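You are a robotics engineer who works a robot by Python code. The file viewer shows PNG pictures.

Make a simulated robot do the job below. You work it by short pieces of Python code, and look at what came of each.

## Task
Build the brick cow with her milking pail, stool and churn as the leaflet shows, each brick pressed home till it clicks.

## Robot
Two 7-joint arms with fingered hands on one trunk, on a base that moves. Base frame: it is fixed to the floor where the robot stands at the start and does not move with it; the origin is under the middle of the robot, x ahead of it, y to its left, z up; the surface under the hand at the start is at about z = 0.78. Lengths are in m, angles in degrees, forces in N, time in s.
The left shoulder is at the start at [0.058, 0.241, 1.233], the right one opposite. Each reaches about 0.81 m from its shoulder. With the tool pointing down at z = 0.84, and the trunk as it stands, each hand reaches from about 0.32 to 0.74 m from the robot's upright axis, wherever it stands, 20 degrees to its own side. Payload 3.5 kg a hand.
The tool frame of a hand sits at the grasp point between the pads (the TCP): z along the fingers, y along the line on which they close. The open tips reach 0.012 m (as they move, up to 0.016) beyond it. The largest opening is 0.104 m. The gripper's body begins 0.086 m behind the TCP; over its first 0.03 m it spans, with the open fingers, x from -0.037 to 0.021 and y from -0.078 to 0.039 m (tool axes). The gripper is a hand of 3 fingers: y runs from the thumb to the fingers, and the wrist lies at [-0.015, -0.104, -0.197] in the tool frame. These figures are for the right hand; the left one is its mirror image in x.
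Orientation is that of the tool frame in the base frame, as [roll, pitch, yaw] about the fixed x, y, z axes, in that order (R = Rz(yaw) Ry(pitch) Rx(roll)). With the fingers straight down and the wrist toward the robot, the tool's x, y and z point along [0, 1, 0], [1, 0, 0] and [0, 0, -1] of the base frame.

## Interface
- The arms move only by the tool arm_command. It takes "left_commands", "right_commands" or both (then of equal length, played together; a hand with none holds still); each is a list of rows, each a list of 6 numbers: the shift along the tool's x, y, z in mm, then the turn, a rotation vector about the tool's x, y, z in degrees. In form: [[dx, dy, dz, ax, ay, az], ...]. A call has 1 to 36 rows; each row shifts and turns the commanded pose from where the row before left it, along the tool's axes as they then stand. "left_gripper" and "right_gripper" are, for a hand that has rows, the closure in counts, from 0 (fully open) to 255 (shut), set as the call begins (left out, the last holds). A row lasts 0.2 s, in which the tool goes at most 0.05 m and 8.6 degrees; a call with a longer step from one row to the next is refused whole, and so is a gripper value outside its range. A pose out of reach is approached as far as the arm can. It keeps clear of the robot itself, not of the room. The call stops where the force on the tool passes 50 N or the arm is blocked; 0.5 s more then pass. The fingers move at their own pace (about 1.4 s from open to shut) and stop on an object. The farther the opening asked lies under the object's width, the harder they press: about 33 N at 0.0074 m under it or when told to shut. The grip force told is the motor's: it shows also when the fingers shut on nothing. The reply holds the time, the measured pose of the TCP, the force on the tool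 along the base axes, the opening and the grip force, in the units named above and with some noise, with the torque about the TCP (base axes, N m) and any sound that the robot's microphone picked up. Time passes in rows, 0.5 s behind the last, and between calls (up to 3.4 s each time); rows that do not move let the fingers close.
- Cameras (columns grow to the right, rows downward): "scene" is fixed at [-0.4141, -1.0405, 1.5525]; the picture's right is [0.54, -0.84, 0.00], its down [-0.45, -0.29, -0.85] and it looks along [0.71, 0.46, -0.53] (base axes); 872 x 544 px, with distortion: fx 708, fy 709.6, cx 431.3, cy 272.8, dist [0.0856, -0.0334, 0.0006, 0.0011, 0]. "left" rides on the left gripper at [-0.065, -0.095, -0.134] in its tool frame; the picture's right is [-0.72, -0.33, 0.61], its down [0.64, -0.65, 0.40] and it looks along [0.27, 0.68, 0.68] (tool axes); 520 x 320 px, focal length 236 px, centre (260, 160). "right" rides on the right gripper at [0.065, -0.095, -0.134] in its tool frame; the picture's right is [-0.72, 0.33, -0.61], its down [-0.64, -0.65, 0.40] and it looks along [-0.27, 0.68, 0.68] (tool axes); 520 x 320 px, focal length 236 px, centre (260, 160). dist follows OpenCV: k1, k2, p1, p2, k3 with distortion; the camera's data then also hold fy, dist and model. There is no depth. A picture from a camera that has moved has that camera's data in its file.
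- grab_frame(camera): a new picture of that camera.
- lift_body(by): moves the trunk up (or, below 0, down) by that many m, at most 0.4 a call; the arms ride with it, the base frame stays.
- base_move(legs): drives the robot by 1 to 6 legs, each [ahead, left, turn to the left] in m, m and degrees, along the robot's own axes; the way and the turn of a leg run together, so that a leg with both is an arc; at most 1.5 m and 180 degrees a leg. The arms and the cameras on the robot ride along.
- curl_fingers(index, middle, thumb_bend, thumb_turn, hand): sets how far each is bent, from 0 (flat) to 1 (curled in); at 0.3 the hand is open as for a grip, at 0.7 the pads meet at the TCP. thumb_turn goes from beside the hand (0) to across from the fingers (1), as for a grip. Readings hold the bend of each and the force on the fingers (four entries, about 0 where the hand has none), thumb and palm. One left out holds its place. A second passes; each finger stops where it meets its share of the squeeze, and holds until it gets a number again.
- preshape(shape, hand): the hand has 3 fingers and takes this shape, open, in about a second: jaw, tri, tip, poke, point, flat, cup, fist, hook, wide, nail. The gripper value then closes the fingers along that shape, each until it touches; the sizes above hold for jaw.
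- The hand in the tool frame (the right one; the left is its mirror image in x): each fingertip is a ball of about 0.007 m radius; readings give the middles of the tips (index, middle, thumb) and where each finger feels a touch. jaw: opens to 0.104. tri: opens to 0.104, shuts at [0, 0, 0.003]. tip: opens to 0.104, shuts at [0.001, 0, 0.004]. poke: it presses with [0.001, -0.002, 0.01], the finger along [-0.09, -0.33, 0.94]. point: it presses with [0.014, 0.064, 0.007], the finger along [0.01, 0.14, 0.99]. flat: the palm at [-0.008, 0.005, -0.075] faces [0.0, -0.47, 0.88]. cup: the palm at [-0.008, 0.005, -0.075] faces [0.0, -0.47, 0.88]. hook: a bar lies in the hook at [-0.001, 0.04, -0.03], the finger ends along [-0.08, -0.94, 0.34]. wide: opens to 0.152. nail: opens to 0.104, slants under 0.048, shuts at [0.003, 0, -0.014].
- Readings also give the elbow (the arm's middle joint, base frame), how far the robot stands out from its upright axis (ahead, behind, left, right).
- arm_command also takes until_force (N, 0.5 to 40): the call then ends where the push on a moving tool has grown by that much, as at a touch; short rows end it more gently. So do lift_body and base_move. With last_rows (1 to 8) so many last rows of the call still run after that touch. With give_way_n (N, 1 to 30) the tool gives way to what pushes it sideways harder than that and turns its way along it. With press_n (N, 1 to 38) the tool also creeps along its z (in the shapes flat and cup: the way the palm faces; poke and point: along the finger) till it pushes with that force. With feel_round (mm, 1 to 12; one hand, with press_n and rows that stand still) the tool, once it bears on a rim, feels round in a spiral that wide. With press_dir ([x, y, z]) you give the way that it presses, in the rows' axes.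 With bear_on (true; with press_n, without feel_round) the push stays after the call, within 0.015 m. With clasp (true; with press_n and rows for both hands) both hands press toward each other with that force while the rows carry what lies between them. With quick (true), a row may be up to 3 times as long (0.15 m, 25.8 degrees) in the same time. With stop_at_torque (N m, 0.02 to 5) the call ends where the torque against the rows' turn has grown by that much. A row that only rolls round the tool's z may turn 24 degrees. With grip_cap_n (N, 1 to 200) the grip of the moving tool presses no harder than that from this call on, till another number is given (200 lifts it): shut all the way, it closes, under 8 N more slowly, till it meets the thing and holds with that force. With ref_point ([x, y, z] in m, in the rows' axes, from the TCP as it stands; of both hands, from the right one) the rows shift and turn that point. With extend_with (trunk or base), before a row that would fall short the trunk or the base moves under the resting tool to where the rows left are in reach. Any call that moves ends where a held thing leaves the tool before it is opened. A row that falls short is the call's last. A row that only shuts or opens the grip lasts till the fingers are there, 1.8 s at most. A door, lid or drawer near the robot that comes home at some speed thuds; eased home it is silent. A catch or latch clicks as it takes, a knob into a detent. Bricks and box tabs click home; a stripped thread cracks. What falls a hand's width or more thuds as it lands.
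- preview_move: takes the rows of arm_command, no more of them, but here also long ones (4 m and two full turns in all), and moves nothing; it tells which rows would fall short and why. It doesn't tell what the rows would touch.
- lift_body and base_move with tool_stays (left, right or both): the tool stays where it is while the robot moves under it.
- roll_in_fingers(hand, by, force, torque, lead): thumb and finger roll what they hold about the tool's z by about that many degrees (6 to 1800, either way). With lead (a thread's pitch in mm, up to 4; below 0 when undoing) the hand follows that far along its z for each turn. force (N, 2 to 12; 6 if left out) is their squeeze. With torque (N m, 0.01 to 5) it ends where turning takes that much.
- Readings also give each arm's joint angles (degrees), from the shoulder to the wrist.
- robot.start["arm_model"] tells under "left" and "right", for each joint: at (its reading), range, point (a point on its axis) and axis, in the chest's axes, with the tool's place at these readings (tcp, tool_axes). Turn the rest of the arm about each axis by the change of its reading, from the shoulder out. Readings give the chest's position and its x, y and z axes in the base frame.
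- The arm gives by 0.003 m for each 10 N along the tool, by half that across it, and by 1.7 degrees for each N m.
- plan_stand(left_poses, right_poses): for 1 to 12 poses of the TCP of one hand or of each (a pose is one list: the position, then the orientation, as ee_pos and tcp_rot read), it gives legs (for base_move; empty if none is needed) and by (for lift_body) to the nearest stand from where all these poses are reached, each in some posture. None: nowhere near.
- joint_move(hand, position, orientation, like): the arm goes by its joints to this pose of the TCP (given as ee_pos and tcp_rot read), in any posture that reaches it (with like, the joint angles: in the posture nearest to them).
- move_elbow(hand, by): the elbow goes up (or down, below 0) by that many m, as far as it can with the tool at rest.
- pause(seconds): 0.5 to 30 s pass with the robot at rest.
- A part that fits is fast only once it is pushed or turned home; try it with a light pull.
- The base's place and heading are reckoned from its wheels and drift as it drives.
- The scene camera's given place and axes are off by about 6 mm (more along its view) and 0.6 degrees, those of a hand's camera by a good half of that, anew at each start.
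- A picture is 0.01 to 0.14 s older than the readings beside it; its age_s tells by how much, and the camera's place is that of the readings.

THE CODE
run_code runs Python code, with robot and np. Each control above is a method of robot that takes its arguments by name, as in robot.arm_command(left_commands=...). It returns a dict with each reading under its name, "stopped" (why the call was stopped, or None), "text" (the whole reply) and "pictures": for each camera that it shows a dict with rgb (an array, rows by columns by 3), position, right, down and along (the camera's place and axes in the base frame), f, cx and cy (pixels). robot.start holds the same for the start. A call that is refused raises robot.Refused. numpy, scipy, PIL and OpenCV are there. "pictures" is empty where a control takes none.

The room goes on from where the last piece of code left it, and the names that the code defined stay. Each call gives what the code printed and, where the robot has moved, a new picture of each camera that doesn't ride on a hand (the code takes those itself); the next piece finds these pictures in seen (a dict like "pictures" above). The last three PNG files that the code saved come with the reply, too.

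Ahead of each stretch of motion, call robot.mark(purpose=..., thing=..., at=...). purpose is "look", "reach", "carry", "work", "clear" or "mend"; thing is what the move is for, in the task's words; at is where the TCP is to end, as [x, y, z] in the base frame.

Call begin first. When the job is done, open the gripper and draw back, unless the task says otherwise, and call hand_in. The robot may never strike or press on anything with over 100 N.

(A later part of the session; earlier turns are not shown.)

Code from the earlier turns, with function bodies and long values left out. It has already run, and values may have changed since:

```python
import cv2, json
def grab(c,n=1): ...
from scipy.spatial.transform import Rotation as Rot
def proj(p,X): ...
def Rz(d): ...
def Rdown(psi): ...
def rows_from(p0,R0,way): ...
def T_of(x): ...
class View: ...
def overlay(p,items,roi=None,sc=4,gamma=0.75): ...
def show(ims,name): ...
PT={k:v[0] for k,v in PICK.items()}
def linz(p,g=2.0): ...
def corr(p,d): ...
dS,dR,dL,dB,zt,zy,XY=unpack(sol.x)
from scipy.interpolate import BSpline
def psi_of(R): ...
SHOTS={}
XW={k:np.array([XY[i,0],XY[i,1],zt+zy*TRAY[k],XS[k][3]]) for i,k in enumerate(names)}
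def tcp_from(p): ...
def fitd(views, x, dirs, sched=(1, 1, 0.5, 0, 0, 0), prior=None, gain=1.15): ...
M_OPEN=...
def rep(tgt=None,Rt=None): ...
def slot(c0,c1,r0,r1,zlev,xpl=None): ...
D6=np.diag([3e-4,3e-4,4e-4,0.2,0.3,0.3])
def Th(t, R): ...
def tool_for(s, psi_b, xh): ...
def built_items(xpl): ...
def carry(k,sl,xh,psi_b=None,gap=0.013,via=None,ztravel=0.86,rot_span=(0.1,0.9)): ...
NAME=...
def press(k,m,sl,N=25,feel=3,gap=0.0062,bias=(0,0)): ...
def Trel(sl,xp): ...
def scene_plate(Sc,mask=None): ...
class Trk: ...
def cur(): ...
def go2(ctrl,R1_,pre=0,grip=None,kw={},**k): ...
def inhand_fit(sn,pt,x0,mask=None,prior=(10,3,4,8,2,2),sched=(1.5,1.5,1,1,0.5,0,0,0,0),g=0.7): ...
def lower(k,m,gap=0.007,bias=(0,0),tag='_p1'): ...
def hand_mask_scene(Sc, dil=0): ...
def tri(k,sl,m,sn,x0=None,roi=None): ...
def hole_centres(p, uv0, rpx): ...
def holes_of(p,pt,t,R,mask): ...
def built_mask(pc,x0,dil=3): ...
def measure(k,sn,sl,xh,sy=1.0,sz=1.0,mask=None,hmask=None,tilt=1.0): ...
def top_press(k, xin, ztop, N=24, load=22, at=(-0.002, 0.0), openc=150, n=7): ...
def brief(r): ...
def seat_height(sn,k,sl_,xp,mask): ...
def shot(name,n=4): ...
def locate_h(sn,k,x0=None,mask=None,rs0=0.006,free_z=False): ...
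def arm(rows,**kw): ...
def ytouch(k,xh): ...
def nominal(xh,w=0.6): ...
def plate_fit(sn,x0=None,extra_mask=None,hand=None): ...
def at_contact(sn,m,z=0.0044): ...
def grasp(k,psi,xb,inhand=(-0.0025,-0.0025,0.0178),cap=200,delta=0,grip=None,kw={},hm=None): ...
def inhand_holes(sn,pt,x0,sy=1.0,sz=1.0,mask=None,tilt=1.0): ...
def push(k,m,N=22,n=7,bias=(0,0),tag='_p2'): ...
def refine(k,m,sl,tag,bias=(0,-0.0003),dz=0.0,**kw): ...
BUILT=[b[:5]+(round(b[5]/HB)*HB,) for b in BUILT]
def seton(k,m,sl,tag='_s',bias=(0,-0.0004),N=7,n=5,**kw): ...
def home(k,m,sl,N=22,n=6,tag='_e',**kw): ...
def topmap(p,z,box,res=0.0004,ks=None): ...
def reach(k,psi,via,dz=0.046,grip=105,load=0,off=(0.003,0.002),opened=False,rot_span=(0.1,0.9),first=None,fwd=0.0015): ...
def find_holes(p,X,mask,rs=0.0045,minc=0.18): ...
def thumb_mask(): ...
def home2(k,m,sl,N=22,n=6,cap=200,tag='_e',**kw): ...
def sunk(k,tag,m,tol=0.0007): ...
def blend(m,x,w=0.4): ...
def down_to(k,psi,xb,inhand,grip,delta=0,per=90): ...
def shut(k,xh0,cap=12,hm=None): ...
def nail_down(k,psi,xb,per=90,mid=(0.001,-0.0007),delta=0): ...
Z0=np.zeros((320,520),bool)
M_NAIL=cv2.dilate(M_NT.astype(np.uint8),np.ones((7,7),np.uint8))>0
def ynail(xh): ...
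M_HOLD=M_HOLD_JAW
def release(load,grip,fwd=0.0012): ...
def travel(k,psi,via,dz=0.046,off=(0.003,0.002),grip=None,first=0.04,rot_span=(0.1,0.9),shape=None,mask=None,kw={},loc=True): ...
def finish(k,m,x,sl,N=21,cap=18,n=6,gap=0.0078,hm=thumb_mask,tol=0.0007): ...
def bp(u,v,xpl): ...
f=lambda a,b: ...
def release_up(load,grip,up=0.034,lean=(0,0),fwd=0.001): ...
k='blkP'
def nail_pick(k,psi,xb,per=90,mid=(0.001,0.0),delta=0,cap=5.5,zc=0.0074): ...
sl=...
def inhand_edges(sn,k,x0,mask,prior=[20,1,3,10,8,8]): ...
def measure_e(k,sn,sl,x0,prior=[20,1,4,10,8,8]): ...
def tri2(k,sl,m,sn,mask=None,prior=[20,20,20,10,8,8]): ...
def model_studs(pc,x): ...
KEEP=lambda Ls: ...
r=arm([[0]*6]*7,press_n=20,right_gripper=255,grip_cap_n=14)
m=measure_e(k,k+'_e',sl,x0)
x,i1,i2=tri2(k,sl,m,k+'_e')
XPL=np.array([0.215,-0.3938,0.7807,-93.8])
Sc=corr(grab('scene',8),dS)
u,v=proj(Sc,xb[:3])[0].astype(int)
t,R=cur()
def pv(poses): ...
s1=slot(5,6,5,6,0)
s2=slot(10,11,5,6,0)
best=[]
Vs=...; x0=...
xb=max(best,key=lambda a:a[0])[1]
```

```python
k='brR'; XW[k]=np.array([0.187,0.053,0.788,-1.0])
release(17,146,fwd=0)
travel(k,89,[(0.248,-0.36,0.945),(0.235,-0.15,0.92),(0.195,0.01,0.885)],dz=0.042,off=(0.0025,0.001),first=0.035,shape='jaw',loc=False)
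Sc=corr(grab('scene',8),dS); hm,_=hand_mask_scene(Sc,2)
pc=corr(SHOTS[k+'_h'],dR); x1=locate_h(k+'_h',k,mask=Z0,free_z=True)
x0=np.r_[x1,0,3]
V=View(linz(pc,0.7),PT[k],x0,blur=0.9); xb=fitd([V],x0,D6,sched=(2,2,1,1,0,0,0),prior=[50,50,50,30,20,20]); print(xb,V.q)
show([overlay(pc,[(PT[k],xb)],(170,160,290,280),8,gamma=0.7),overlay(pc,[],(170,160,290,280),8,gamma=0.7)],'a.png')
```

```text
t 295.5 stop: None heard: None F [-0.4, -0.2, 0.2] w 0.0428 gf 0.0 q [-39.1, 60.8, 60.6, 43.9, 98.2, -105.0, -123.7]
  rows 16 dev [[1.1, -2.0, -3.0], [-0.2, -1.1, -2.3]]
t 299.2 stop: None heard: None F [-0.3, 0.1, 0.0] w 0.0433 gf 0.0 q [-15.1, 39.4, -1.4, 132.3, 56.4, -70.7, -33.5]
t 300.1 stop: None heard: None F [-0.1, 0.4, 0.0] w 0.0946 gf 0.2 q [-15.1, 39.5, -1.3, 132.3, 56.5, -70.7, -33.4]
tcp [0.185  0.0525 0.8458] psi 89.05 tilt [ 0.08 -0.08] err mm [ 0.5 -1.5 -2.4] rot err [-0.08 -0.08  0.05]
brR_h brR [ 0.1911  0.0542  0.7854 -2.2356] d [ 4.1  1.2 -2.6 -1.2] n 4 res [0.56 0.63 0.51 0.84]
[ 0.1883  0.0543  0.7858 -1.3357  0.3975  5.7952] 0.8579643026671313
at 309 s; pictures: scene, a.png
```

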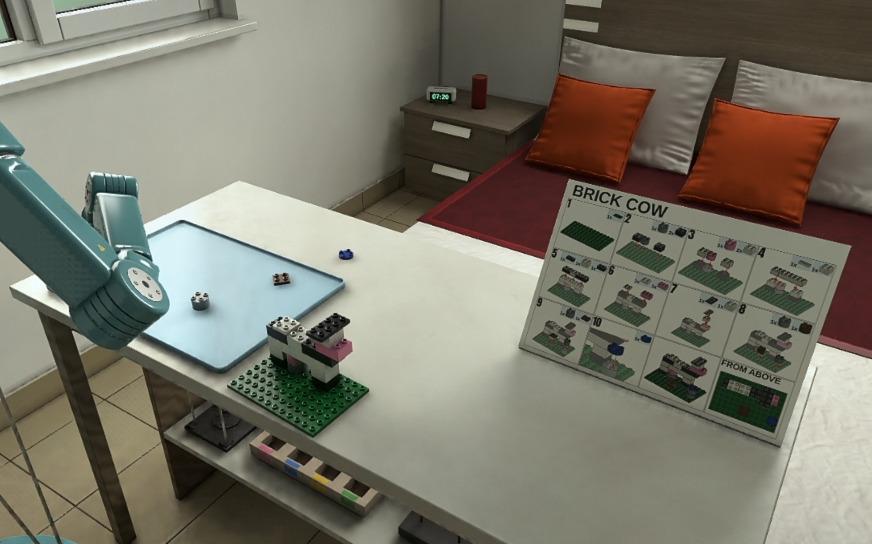

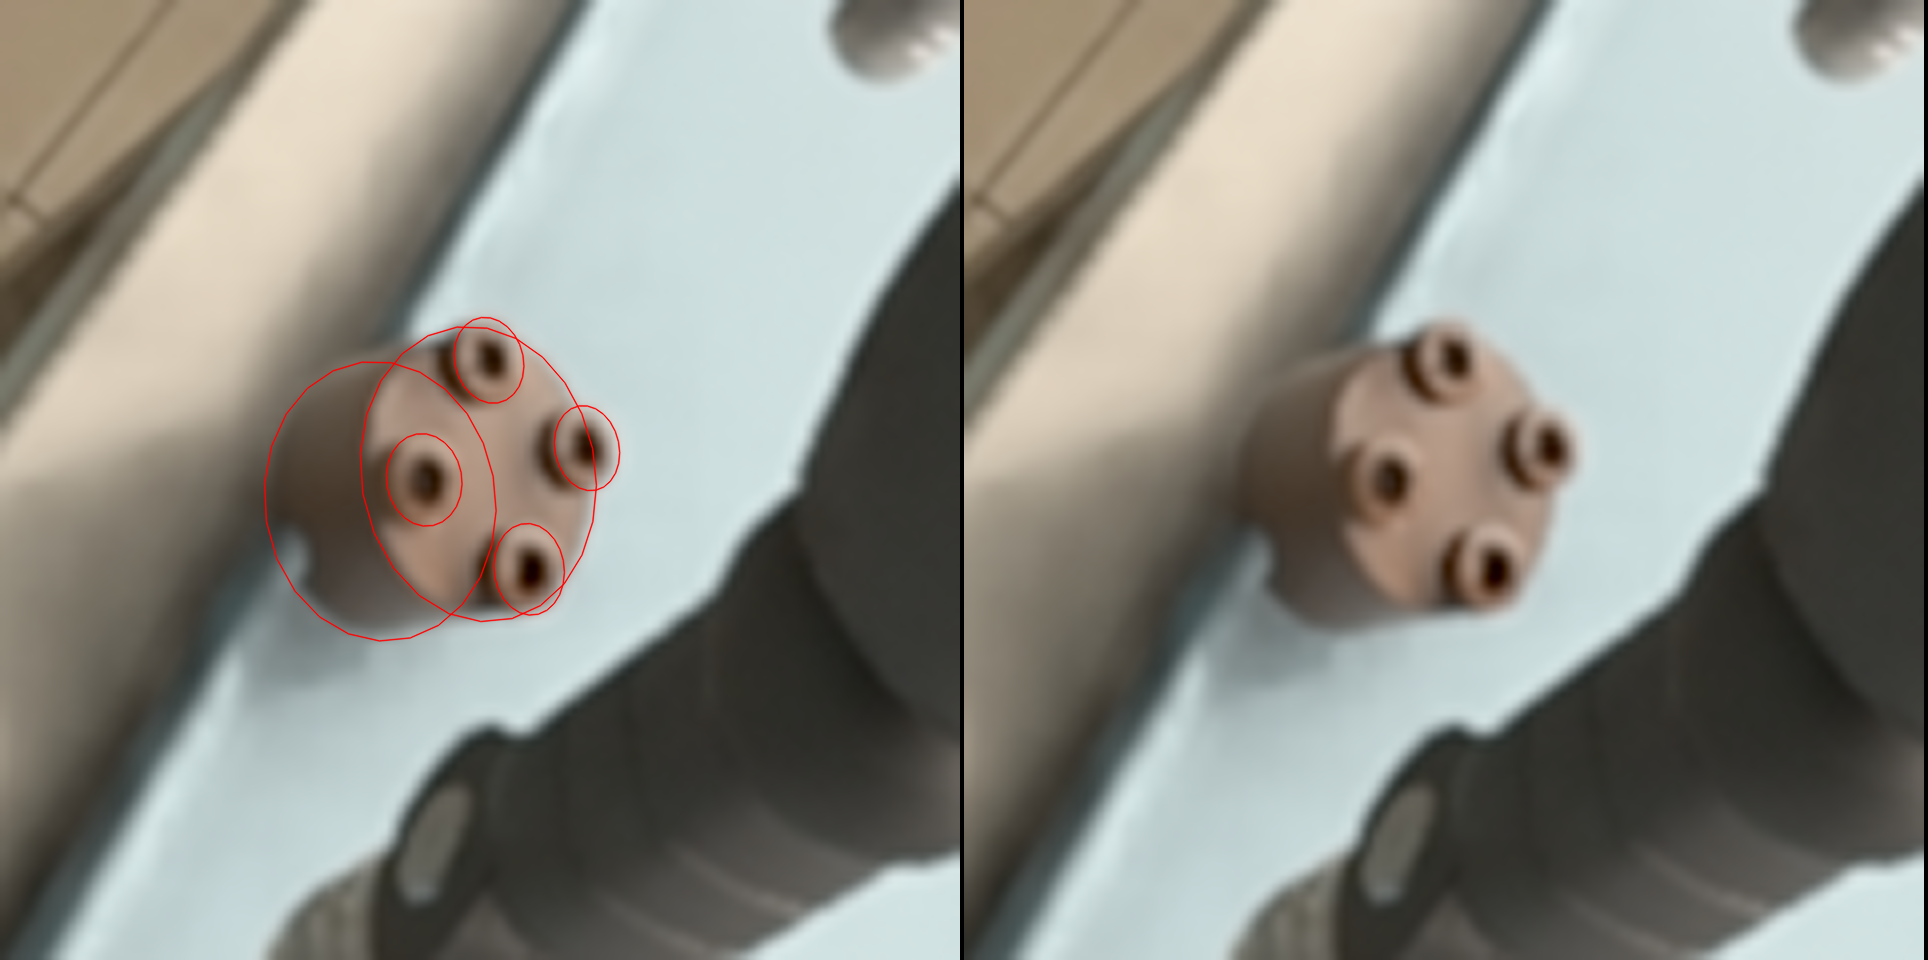

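```python
x0=xb.copy()
Vs=[View(linz(corr(SHOTS[s],dR),0.7),PT[k],x0,blur=0.9,mask=mk) for s,mk in [('brR_h',None),('wP_n3',M_NAIL),('wP_h',M_OPEN)]]
xb=fitd(Vs,x0,D6,sched=(1,1,0,0,0),prior=[50,50,50,30,20,20]); print(xb,[round(float(v.q),2) for v in Vs])
tb,Rb=T_of(xb); Rt=Rot.from_rotvec(np.cross([0,0,1],Rb[:,2])).as_matrix(); Rg=Rt@Rdown(xb[3]+90)
tg=tb-Rg@np.array([-0.0025,-0.001,0.0198]); t,R=cur(); print(tg,np.degrees(Rb[:2,2]))
r=go2([(tg[0]+0.002,tg[1],tg[2]+0.5*(t[2]-tg[2])),(tg[0]+0.0008,tg[1],tg[2]+0.008),tg],Rg,vmax=0.016,rot_span=(0,0.6),grip=138); brief(r); rep(tg,Rg)
shot(k+'_g0',2)
if not r.get('right_touch'):
    r=arm([[0]*6],right_gripper=255,grip_cap_n=18); brief(r); print(r.get('right_mean force'))
shot(k+'_g1',3)
xh=inhand_holes(k+'_g1',PT[k],np.array([-0.0025,-0.001,0.0198,0,0,0]),1.5,1.0,thumb_mask(),tilt=3)
t,R=tcp_from(SHOTS[k+'_g1']); show([overlay(corr(SHOTS[k+'_g0'],dR),[(PT[k],xb)],(140,120,330,310),5,gamma=0.7),overlay(corr(SHOTS[k+'_g1'],dR),[(PT[k],Th(t,R)(xh))],(140,120,330,310),5,gamma=0.7)],'a.png')
```

```text
[ 0.189   0.0549  0.7847 -0.8984 -0.1326  6.2398] [0.85, 0.54, 0.83]
[0.1887 0.056  0.8046] [6.2288 0.0347]
  rows 5 dev [[-0.1, 1.4, 0.1], [-2.0, 1.0, 1.6]]
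t 312.5 stop: None heard: None F [-0.4, -0.5, -0.8] w 0.0468 gf 0.0 q [-11.1, 37.9, -5.4, 121.1, 61.2, -69.1, -38.3]
tcp [0.1883 0.0565 0.8049] psi 89.09 tilt [-6.2  0. ] err mm [-0.4  0.5  0.3] rot err [ 0.03 -0.02 -0.02]
t 313.8 stop: None heard: None F [0.0, 0.4, 0.6] w 0.0248 gf 10.7 q [-11.1, 37.9, -5.4, 121.2, 61.2, -69.1, -38.2]
  touch [[4.2, 13.4, 3.5], [-7.9, 12.8, 4.4], [-1.5, -18.4, 2.4]] ff [2.2, 0.9, 0.0, 0.1, 3.0, 0.1]
[0.0, -0.05, 0.14]
brR_g1 in hand [-2.48 -1.4  19.72  0.27  0.52  0.49] n 3 res [0.15 0.25 0.08]
at 314 s; pictures: scene, a.png
```

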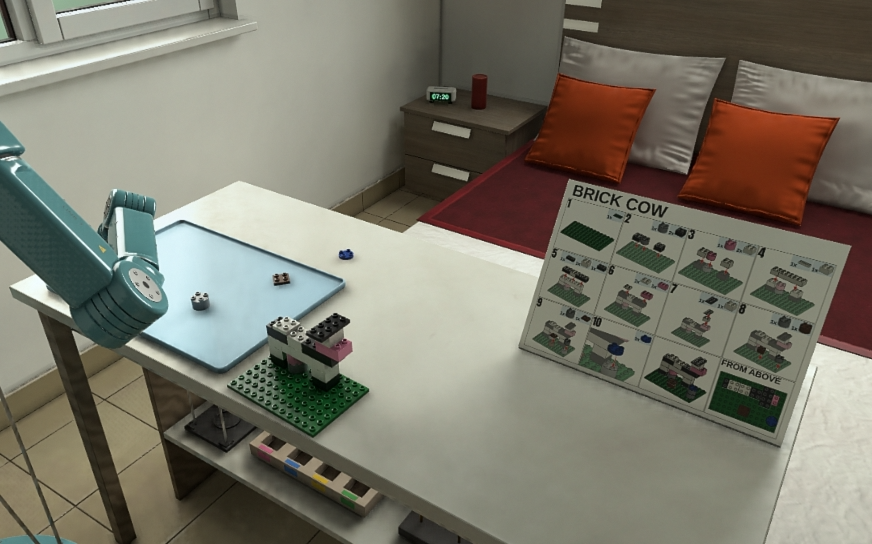

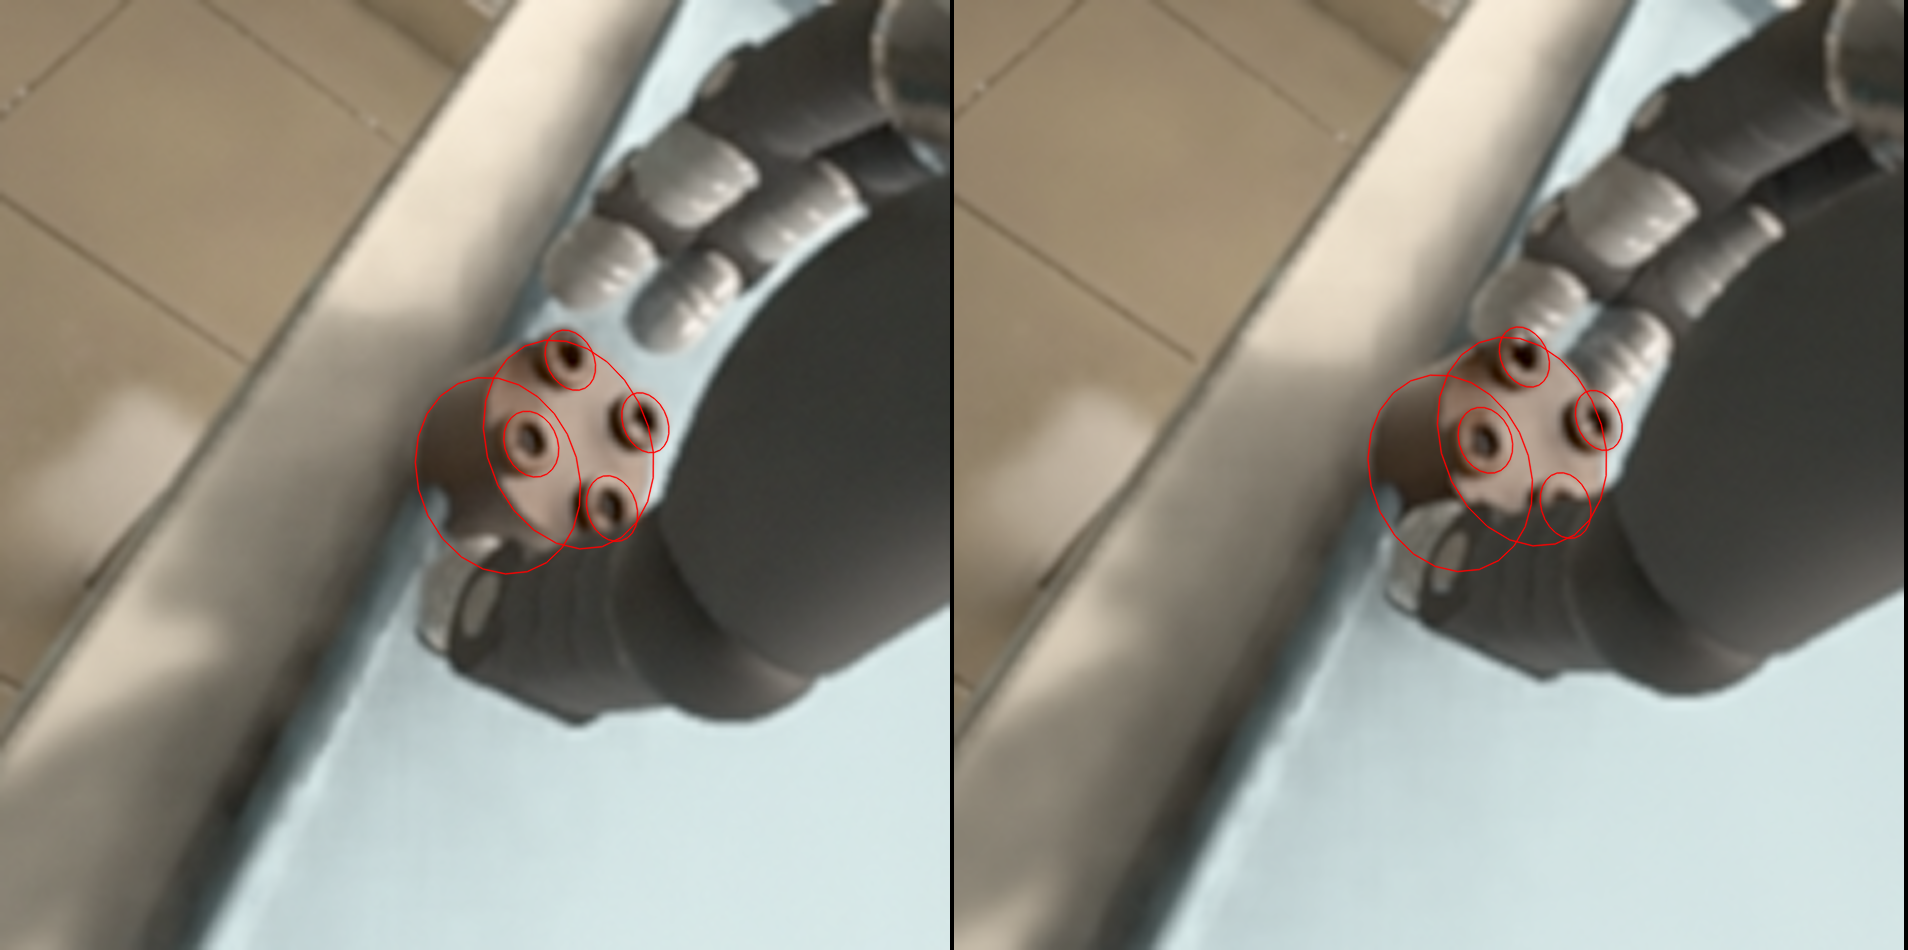

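```python
sl=(5,6,5,6,0.0)
robot.mark(purpose='carry',thing=NAME[k],at=[float(v) for v in slot(*sl)+[0,0,0.02]])
r=arm([[0,0,-1.5,0,0,0],[0,0,-3,0,0,0],[0,0,-4,0,0,0],[0,0,-4,0,0,0]],until_force=6); brief(r); rep()
shot(k+'_g2',3)
xh=inhand_holes(k+'_g2',PT[k],xh,1.5,1.0,thumb_mask(),tilt=3)
t,R=tcp_from(SHOTS[k+'_g2']); show([overlay(corr(SHOTS[k+'_g2'],dR),[(PT[k],Th(t,R)(xh))],(140,120,330,310),5,gamma=0.7),topmap(corr(SHOTS[k+'_g2'],dR),0.7935,(0.14,0.26,-0.02,0.12),res=0.00016)],'a.png')
```

```text
t 315.1 stop: None heard: None F [-0.2, -0.4, 0.3] w 0.0234 gf 16.9 q [-10.5, 38.7, -4.8, 123.0, 61.7, -70.5, -36.3]
  touch [[4.1, 13.1, 3.7], [-9.6, 14.4, 3.3], [-1.1, -17.2, 2.8]] ff [11.0, 4.7, 0.0, 0.0, 15.2, 0.0]
tcp [0.1897 0.0569 0.818 ] psi 89.08 tilt [-6.18  0.02]
brR_g2 in hand [-3.   -0.37 18.9  -1.4   0.15 -1.21] n 3 res [0.19 0.26 0.05]
at 315 s; pictures: scene, a.png
```

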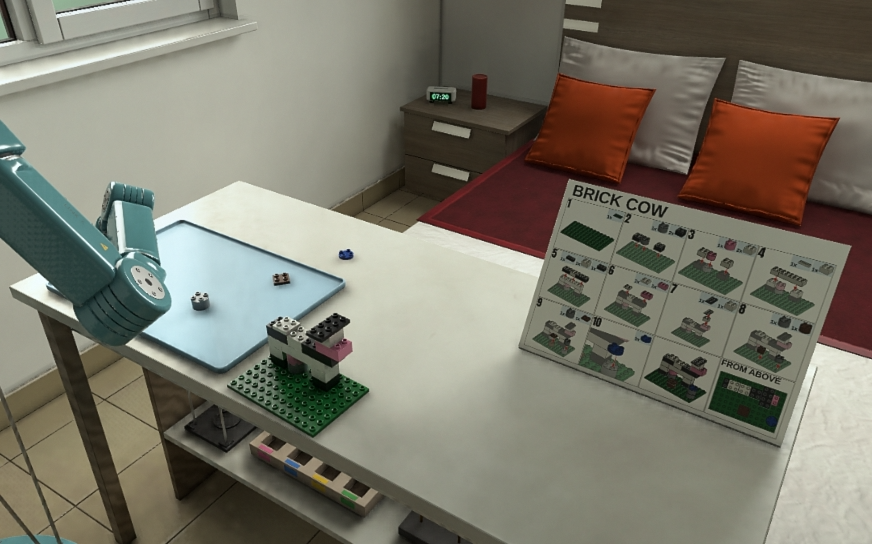

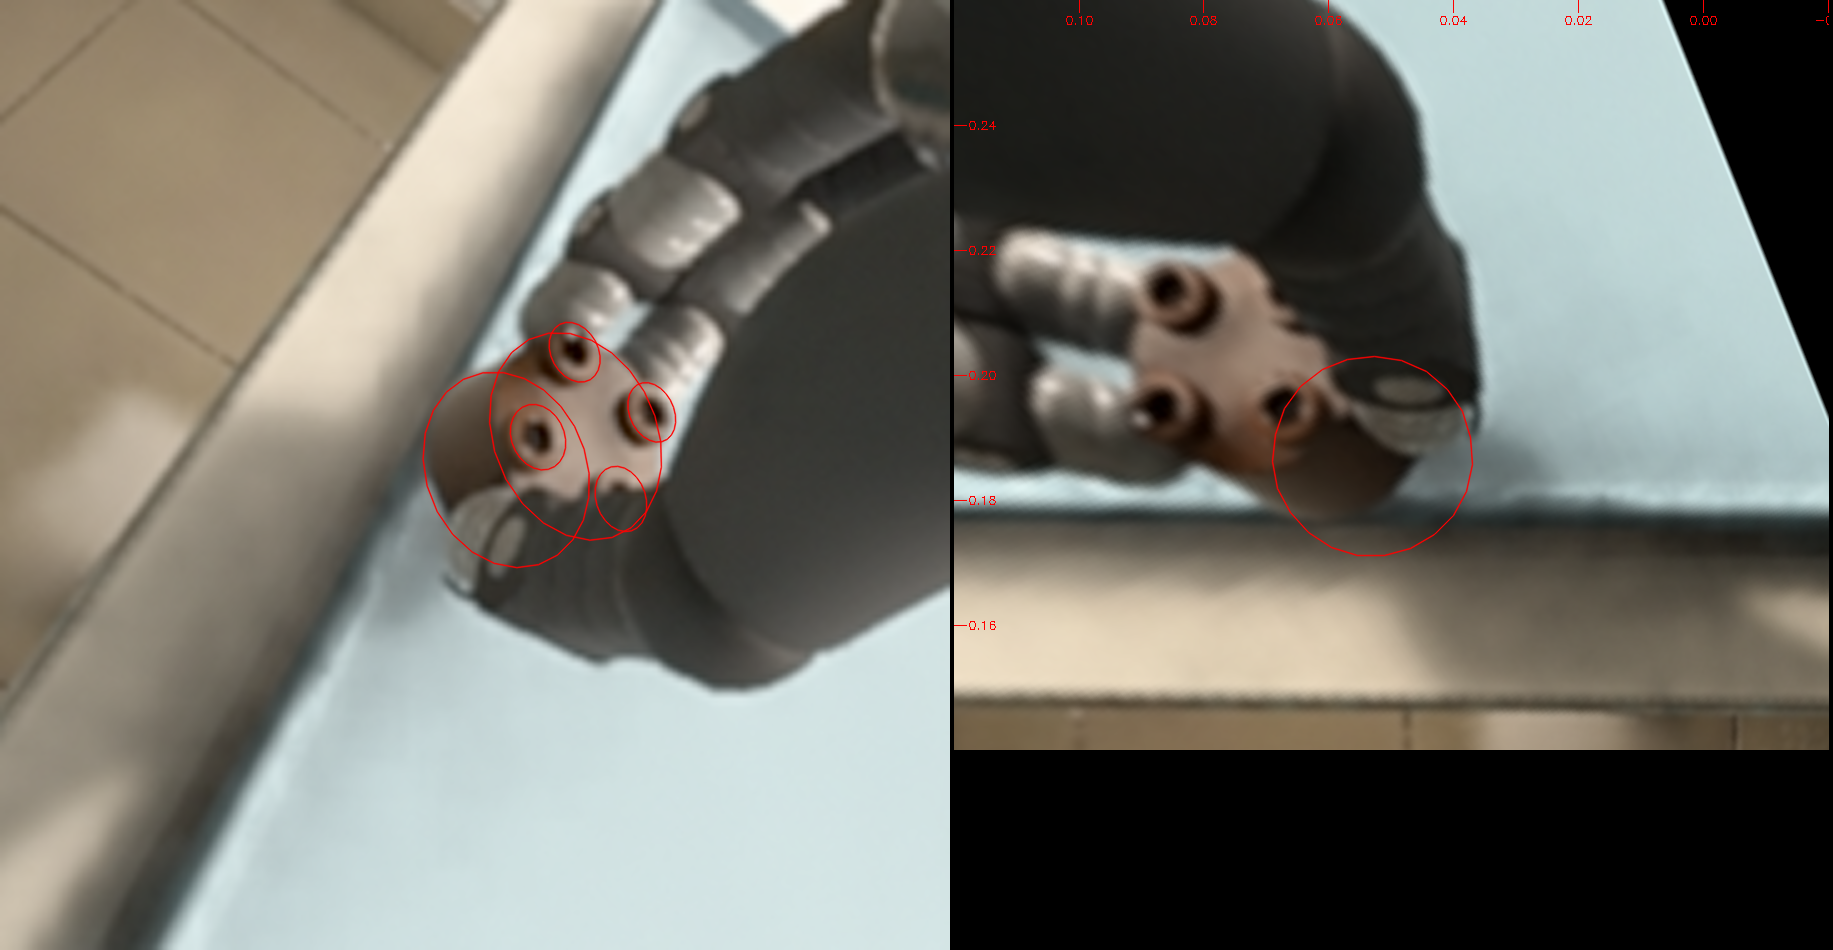

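```python
def plan3(ctrl,R1_,dpsi=None,vmax=0.04,wmax=7.5,rot_span=(0.0,1.0),tail=0,nmin=2,ramp=2.5,start=None):
    p0,R0_=start or cur()
    if dpsi is None: dpsi=psi_of(R1_)-psi_of(R0_)
    Pn=np.vstack([p0]+[np.array(c,float) for c in ctrl]); k_=min(3,len(Pn)-1)
    kn=np.r_[np.zeros(k_),np.linspace(0,1,len(Pn)-k_+1),np.ones(k_)]
    u=np.linspace(0,1,400); X=BSpline(kn,Pn,k_)(u)
    ds=np.r_[0,np.linalg.norm(np.diff(X,axis=0),axis=1)]; s=np.cumsum(ds); sn=s/s[-1]
    a=np.clip((sn-rot_span[0])/(rot_span[1]-rot_span[0]),0,1); a=0.7*a+0.3*a*a*(3-2*a)
    rv=Rot.from_matrix(R0_.T@Rz(-dpsi)@R1_).as_rotvec(); ang=np.hypot(dpsi,np.degrees(np.linalg.norm(rv)))
    cost=np.cumsum(np.maximum(ds/vmax,np.r_[0,np.diff(a)]*ang/wmax))+1e-9*np.arange(400); Ct=cost[-1]; n=nmin
    while True:
        w=np.minimum(1,np.minimum((np.arange(n)+0.7)/ramp,(n-np.arange(n)-0.4)/ramp))
        if w.sum()>=Ct: break
        n+=1
    cs=np.cumsum(w)/w.sum()*Ct; way=[]
    for c in cs:
        aa=np.interp(c,cost,a); way.append((np.array([np.interp(c,cost,X[:,i]) for i in range(3)]),Rz(dpsi*aa)@R0_@Rot.from_rotvec(rv*aa).as_matrix()))
    plan3.way=way
    return rows_from(p0,R0_,way)+[[0.0]*6]*tail
def cow_boxes():
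    out=[]
    for pt,(t,R) in built_items(np.r_[XPL,0,0]):
        h=np.array([pt['nx']*0.008,pt['ny']*0.008,(pt['h']+0.0046)/2]); out.append((t+R@[0,0,h[2]],R,h))
    return out
def hand_pts(held=None,nail=False):
    P=[]
    def box(x0,x1,y0,y1,z0,z1):
        g=np.meshgrid(np.linspace(x0,x1,5),np.linspace(y0,y1,9),np.linspace(z0,z1,4)); P.append(np.stack(g,-1).reshape(-1,3)/1000)
    if nail: box(-10,12,-32,32,-20,-6); box(-10,12,-62,56,-40,-15)
    else: box(-19,14,-40,38,-15,12); box(-21,17,-52,55,-40,-15)
    box(-28,24,-66,66,-86,-40); box(-37,21,-78,39,-116,-86); box(-28,24,-66,66,-129,-86); box(45,85,-115,-75,-155,-115); box(-45,30,-130,20,-190,-129)
    if held is not None: box(held[0]*1e3-16,held[0]*1e3+16,held[1]*1e3-16,held[1]*1e3+16,held[2]*1e3-5,held[2]*1e3)
    return np.vstack(P)
def clearance(way,held=None,nail=False,skip=()):
    P=hand_pts(held,nail); out=[]
    for t,R in way:
        W=P@R.T+t; d=1
        for b,(c,Rb,h) in zip(BUILT,cow_boxes()):
            if b[0] in skip: continue
            q=np.abs((W-c)@Rb)-h; d=min(d,(np.linalg.norm(np.maximum(q,0),axis=1)+np.minimum(q.max(1),0)).min())
        out.append(d)
    return (np.array(out)*1000).round(0)
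def check3(ctrl,R1_,held=None,nail=False,skip=(),**kw):
    rows=plan3(ctrl,R1_,**kw); print('rows',len(rows),robot.preview_move(right_commands=rows)['text'][:260]); print('  clear',clearance(plan3.way,held,nail,skip)); return rows
xh0=np.array([-0.003,-0.0005,0.019,-1.3,0,0]); s=slot(*sl); tg,Rg=tool_for(s,XPL[3],xh0); tgt=tg+[0,0,0.015]; t,R=cur(); print(tgt,psi_of(Rg))
rows=check3([t+[0.005,0,0.04],(0.29,-0.02,0.875),(0.325,-0.17,0.90),(0.265,-0.32,0.93),(0.178,-0.39,0.915),(tgt[0]-0.005,tgt[1],tgt[2]+0.04),tgt],Rg,held=xh0,rot_span=(0.03,0.78),wmax=8.0,tail=1)
```

```text
[ 0.186  -0.3924  0.8195] -95.1
rows 31 every row is in reach
right fingertips at the last pose, as now bent (base frame): [[0.191, -0.409, 0.816], [0.174, -0.409, 0.817], [0.189, -0.37, 0.817]]
  clear [255. 251. 239. 227. 217. 210. 204. 201. 201. 193. 185. 177. 171. 159. 144. 126. 108.  89.  70.  54.  42.  35.  31.  30.  29.  18.  13.   9.   7.   6.]
at 315 s; pictures: scene
```

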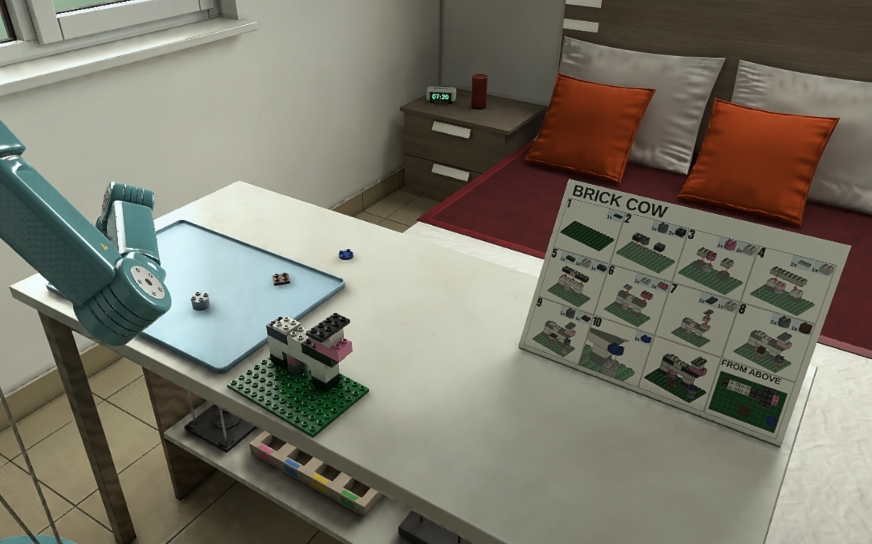

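```python
Sc=corr(grab('scene',6),dS); xs=scene_plate(Sc)
KEEP=lambda Ls:np.ones(len(Ls),bool)
if np.linalg.norm(xs[:2]-[0.2142,-0.3943])<0.002:
    robot.mark(purpose='carry',thing=NAME[k],at=[float(v) for v in tg])
    r=arm(rows); brief(r); rep(tgt,Rg); shot(k+'_p0',6)
    m=measure(k,k+'_p0',sl,xh,1.0,1.0,hmask=thumb_mask(),tilt=2); show([m['im']],'a.png')
    pc=corr(SHOTS[k+'_p0'],dR); im=overlay(pc,[],(0,0,520,320),3,gamma=0.7)
    for u,v in plate_fit.h[1]: cv2.drawMarker(im,(int((u+.5)*3),int((v+.5)*3)),(255,0,255),cv2.MARKER_CROSS,8)
    show(im,'b.png')
```

```text
scene plate [  0.2144  -0.3925   0.7807 -94.3412] 0.74
t 321.5 stop: None heard: None F [0.0, -0.1, 0.1] w 0.0221 gf 17.9 q [-3.7, 0.6, 69.6, 115.5, -21.3, -91.5, 52.8]
  touch [[6.0, 13.6, 4.3], [-9.6, 13.6, 2.8], [0.7, -16.2, 2.6]] ff [13.1, 6.0, 0.1, 0.0, 17.2, 0.1]
tcp [ 0.1869 -0.39    0.8201] psi -94.96 tilt [-0.09  0.19] err mm [0.9 2.5 0.6] rot err [0.19 0.09 0.14]
brR_p0 in hand [-2.21 -0.67 18.78 -0.23  0.64 -1.14] n 3 res [0.31 0.59 0.13]
brR_p0 plate [  0.2156  -0.3903   0.781  -93.9867  -0.1191  -0.0451] n 45 (on bricks 20, res 0.27) med px 0.28 out 0
brick-slot mm [ 0.8 -0.7 15.5] yaw -0.7 slot in hand [-3.3 -1.5 34.3]
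at 322 s; pictures: scene, a.png, b.png
```

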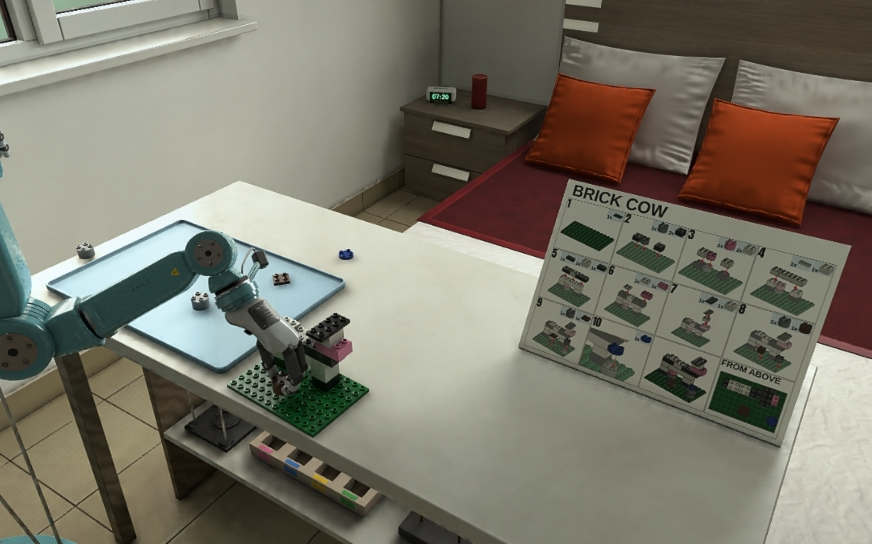

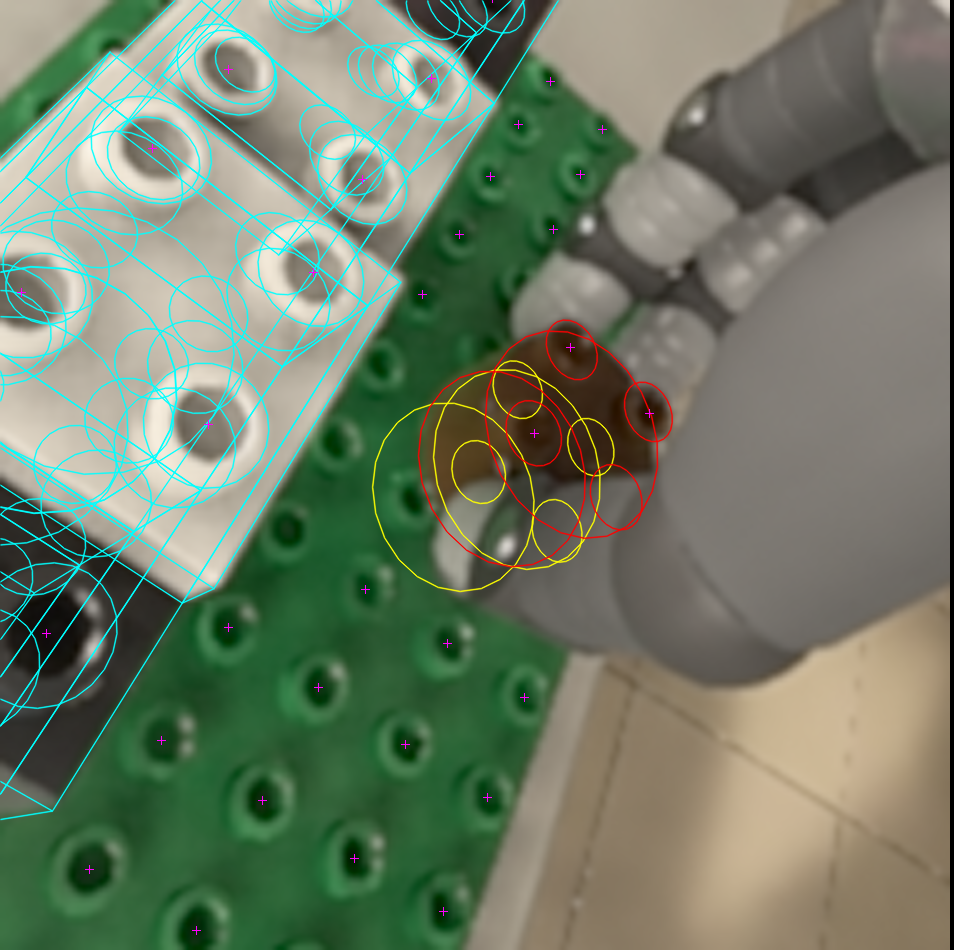

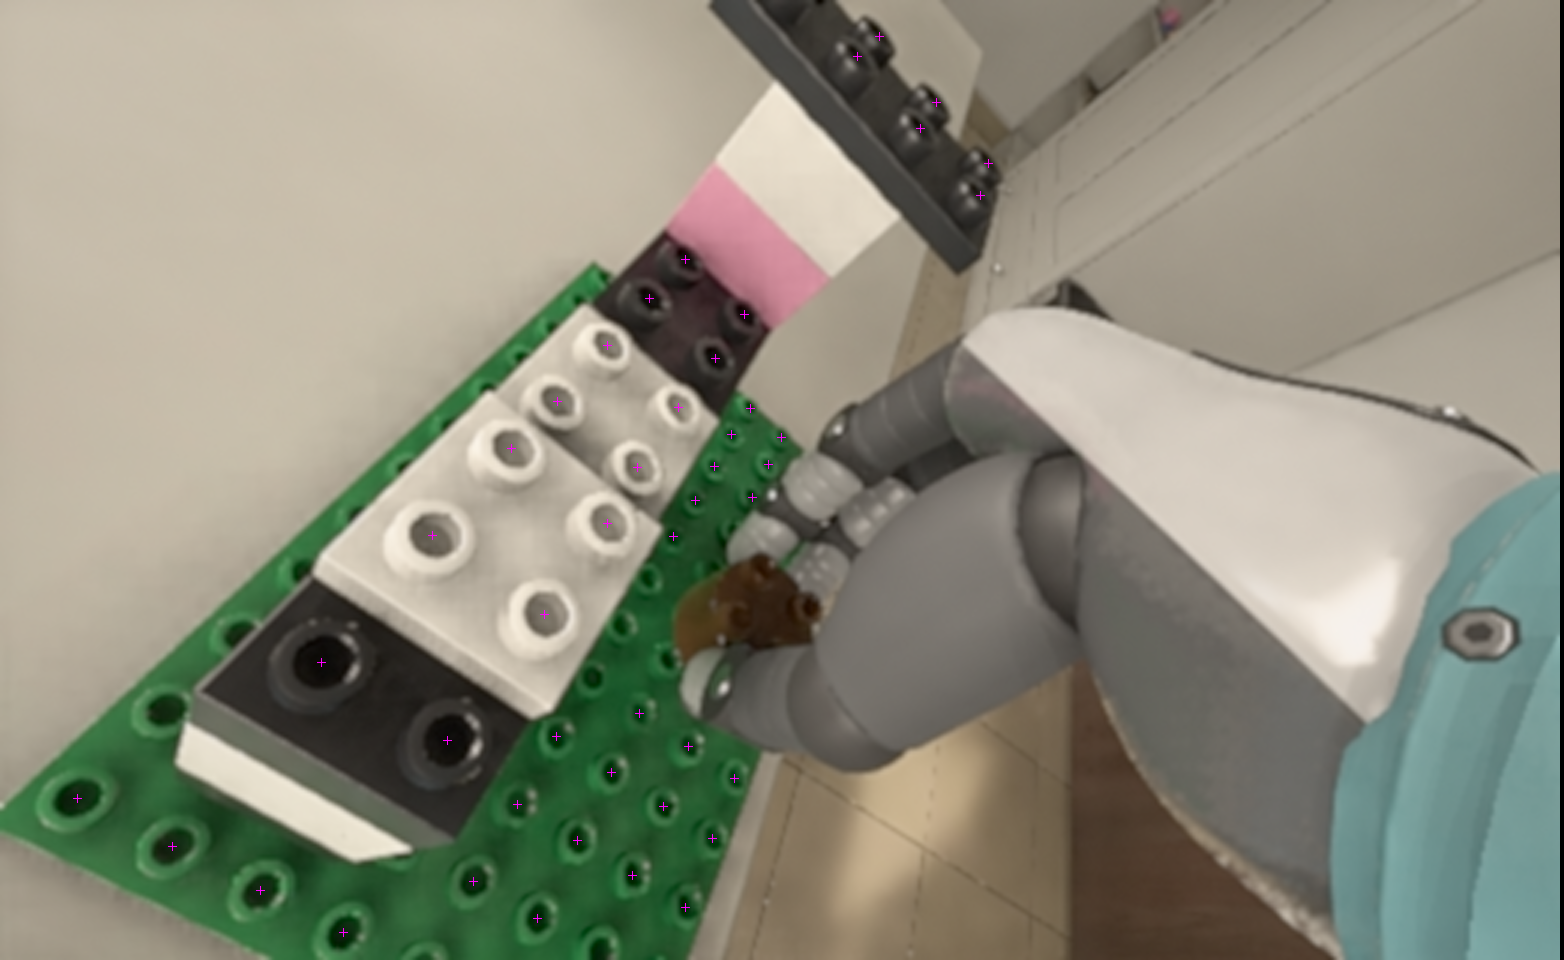

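```python
XPL=np.array([0.2152,-0.3912,0.7807,-94.05])
xe=inhand_edges(k+'_p0',k,m['xh'],M_HOLD,prior=[20,4,3,10,2,2])
x,i1,i2=tri(k,sl,m,k+'_p0')
blend(m,x,0.3)
lower(k,m,gap=0.0082,bias=(-0.0005,0))
m=measure(k,k+'_p1',sl,m['xh'],1.0,0.7,hmask=thumb_mask(),tilt=1.5); xe=inhand_edges(k+'_p1',k,m['xh'],M_HOLD,prior=[20,4,3,10,2,2])
x,i1,i2=tri(k,sl,m,k+'_p1'); print('tri world',(T_of(m['xp'])[1]@x[:3]*1000).round(1))
pc=corr(SHOTS[k+'_p1'],dR); t,R=tcp_from(SHOTS[k+'_p1'])
show([overlay(pc,[(PT[k],Th(t,R)(m['xh']))],(205,165,295,255),10,gamma=0.45),i1],'a.png')
```

```text
brR_p0 edges [-2.2 -1.1 18.6  2.8 -0.8 -0.6] 0.45
scene plate [  0.2147  -0.3921   0.7807 -94.2538] 0.73
tri (plate axes: x right, y away) [ 0.6  1.3 16.8 -3.4 -0.4 -2. ] 0.51 0.46
  tri world [ 1.3 -0.7 16.8]
t 322.4 stop: None heard: None F [0.5, 0.2, -0.3] w 0.0221 gf 17.7 q [-4.9, 0.0, 68.8, 114.8, -20.7, -90.0, 54.1]
  touch [[5.4, 13.8, 3.7], [-9.0, 14.2, 3.5], [0.4, -16.1, 2.8]] ff [13.2, 6.1, 0.0, 0.1, 17.1, 0.0]
  dev [[-0.6, 0.9, -0.2], [0.2, -0.4, 0.3]]
brR_p1 in hand [-2.29 -0.67 18.79  1.14  0.92 -1.  ] n 3 res [0.03 0.04 0.04]
brR_p1 plate [  0.2155  -0.3909   0.7811 -93.8464  -0.173   -0.122 ] n 46 (on bricks 18, res 0.25) med px 0.26 out 3
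brick-slot mm [-0.7  0.8  7.6] yaw -1.6 slot in hand [-1.8 -0.1 26.4]
brR_p1 edges [-2.2 -0.4 18.8  1.6 -0.9 -1.1] 0.61
scene plate [  0.2146  -0.3921   0.7807 -94.2561] 0.7
tri (plate axes: x right, y away) [-0.  -0.5  8.2 -2.  -0.9 -1.3] 0.54 0.6
tri world [-0.5  0.1  8.2]
at 322 s; pictures: scene, a.png
```

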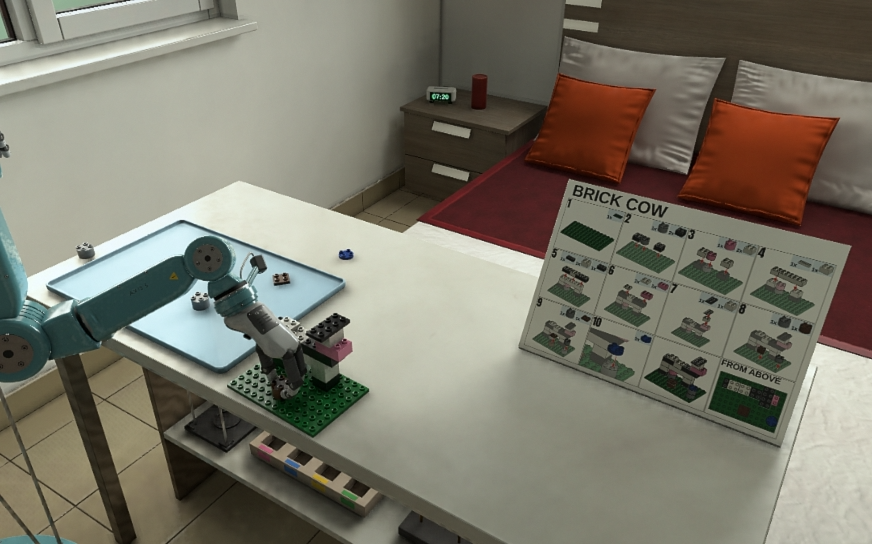

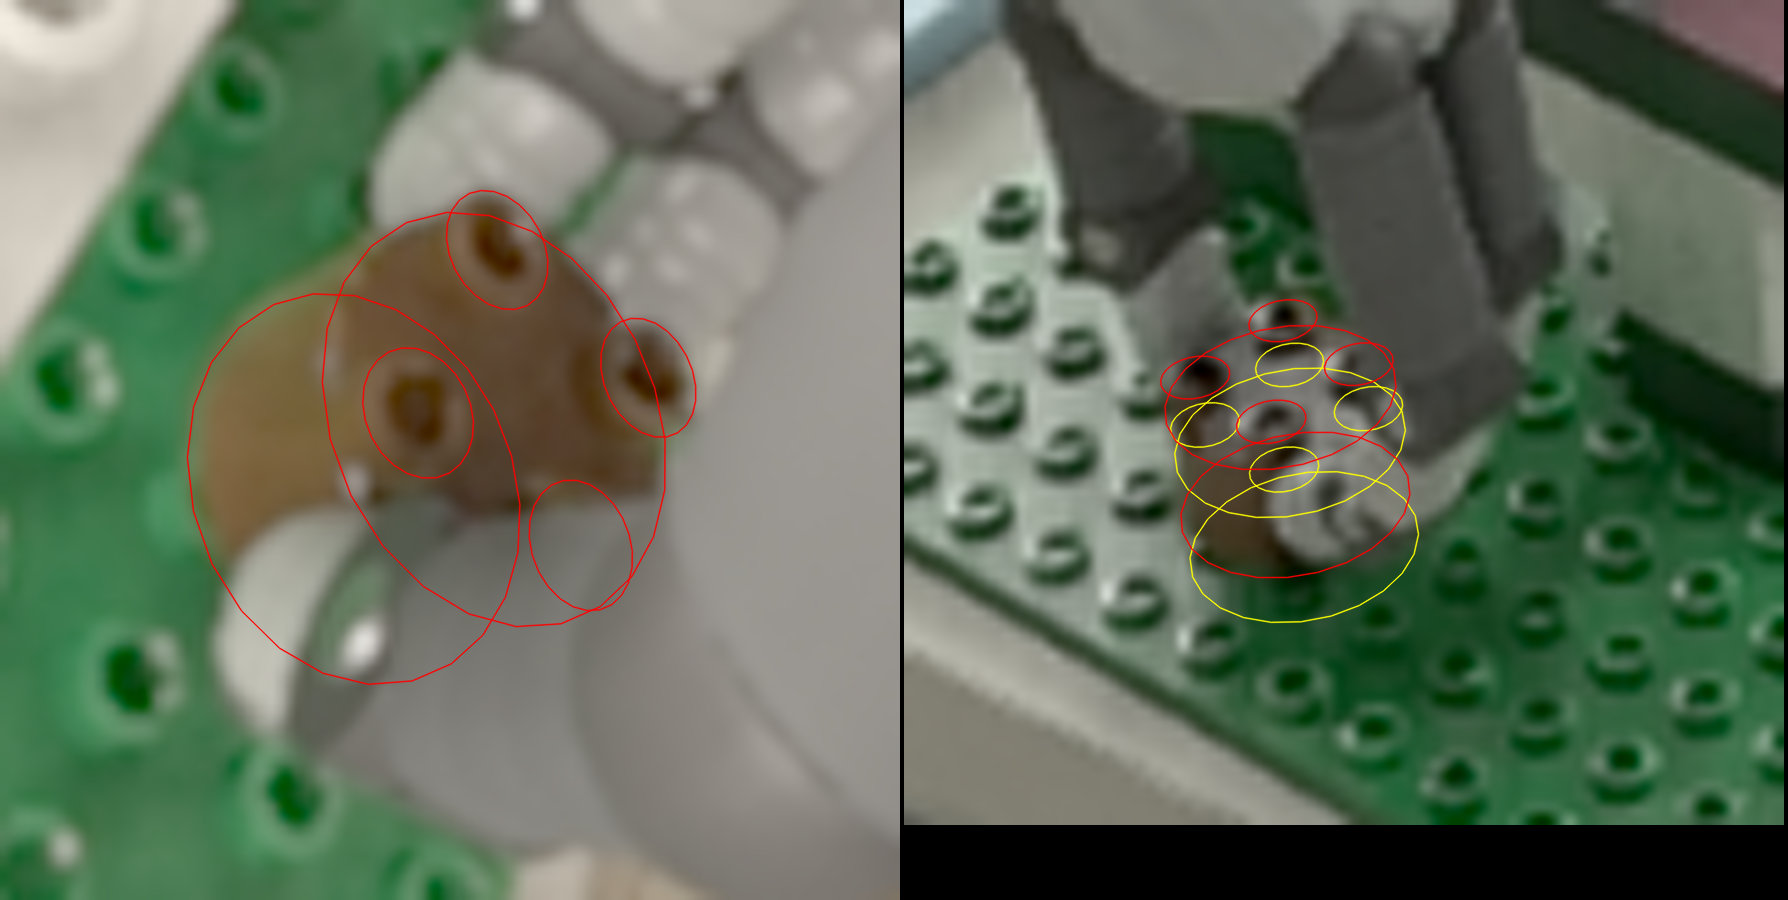

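```python
m['d']=np.array([-0.0006,0.0005,0.0079]); m['dy']=-1.8
m=seton(k,m,sl,tag='_s1',n=5,bias=(0,0),hmask=thumb_mask(),tilt=1.5)
if sunk(k,'_s1',m,0.0008):
    m2=home2(k,m,sl,21,n=6,cap=19,hmask=thumb_mask(),tilt=1.5); show([m['im'],m2['im']],'a.png')
else: show(m['im'],'a.png')
```

```text
t 323.5 stop: None heard: None F [-0.9, 1.4, 6.0] w 0.0233 gf 18.2 q [-5.7, -0.4, 68.7, 114.0, -19.5, -87.5, 53.2]
  touch [[3.9, 12.5, 3.6], [-8.6, 13.8, 3.1], [0.2, -16.9, 3.3]] ff [13.1, 7.0, 0.1, 0.0, 18.2, 0.0]
brR_s1 in hand [-3.03 -0.58 18.65  0.04  0.05 -1.17] n 3 res [0.35 0.32 0.03]
brR_s1 plate [  0.216   -0.3908   0.7803 -94.0522  -0.043   -0.094 ] n 43 (on bricks 18, res 0.28) med px 0.41 out 2
brick-slot mm [-0.8 -1.   1.8] yaw 1.7 slot in hand [-2.5 -1.6 20.4]
  if on stud tops: [0.3 0.6 4. ]  if sunk to 2.3: [-0.6 -0.6  2.3]
  best fit: offset 0.12 at height 3.3
at 324 s; pictures: scene, a.png
```

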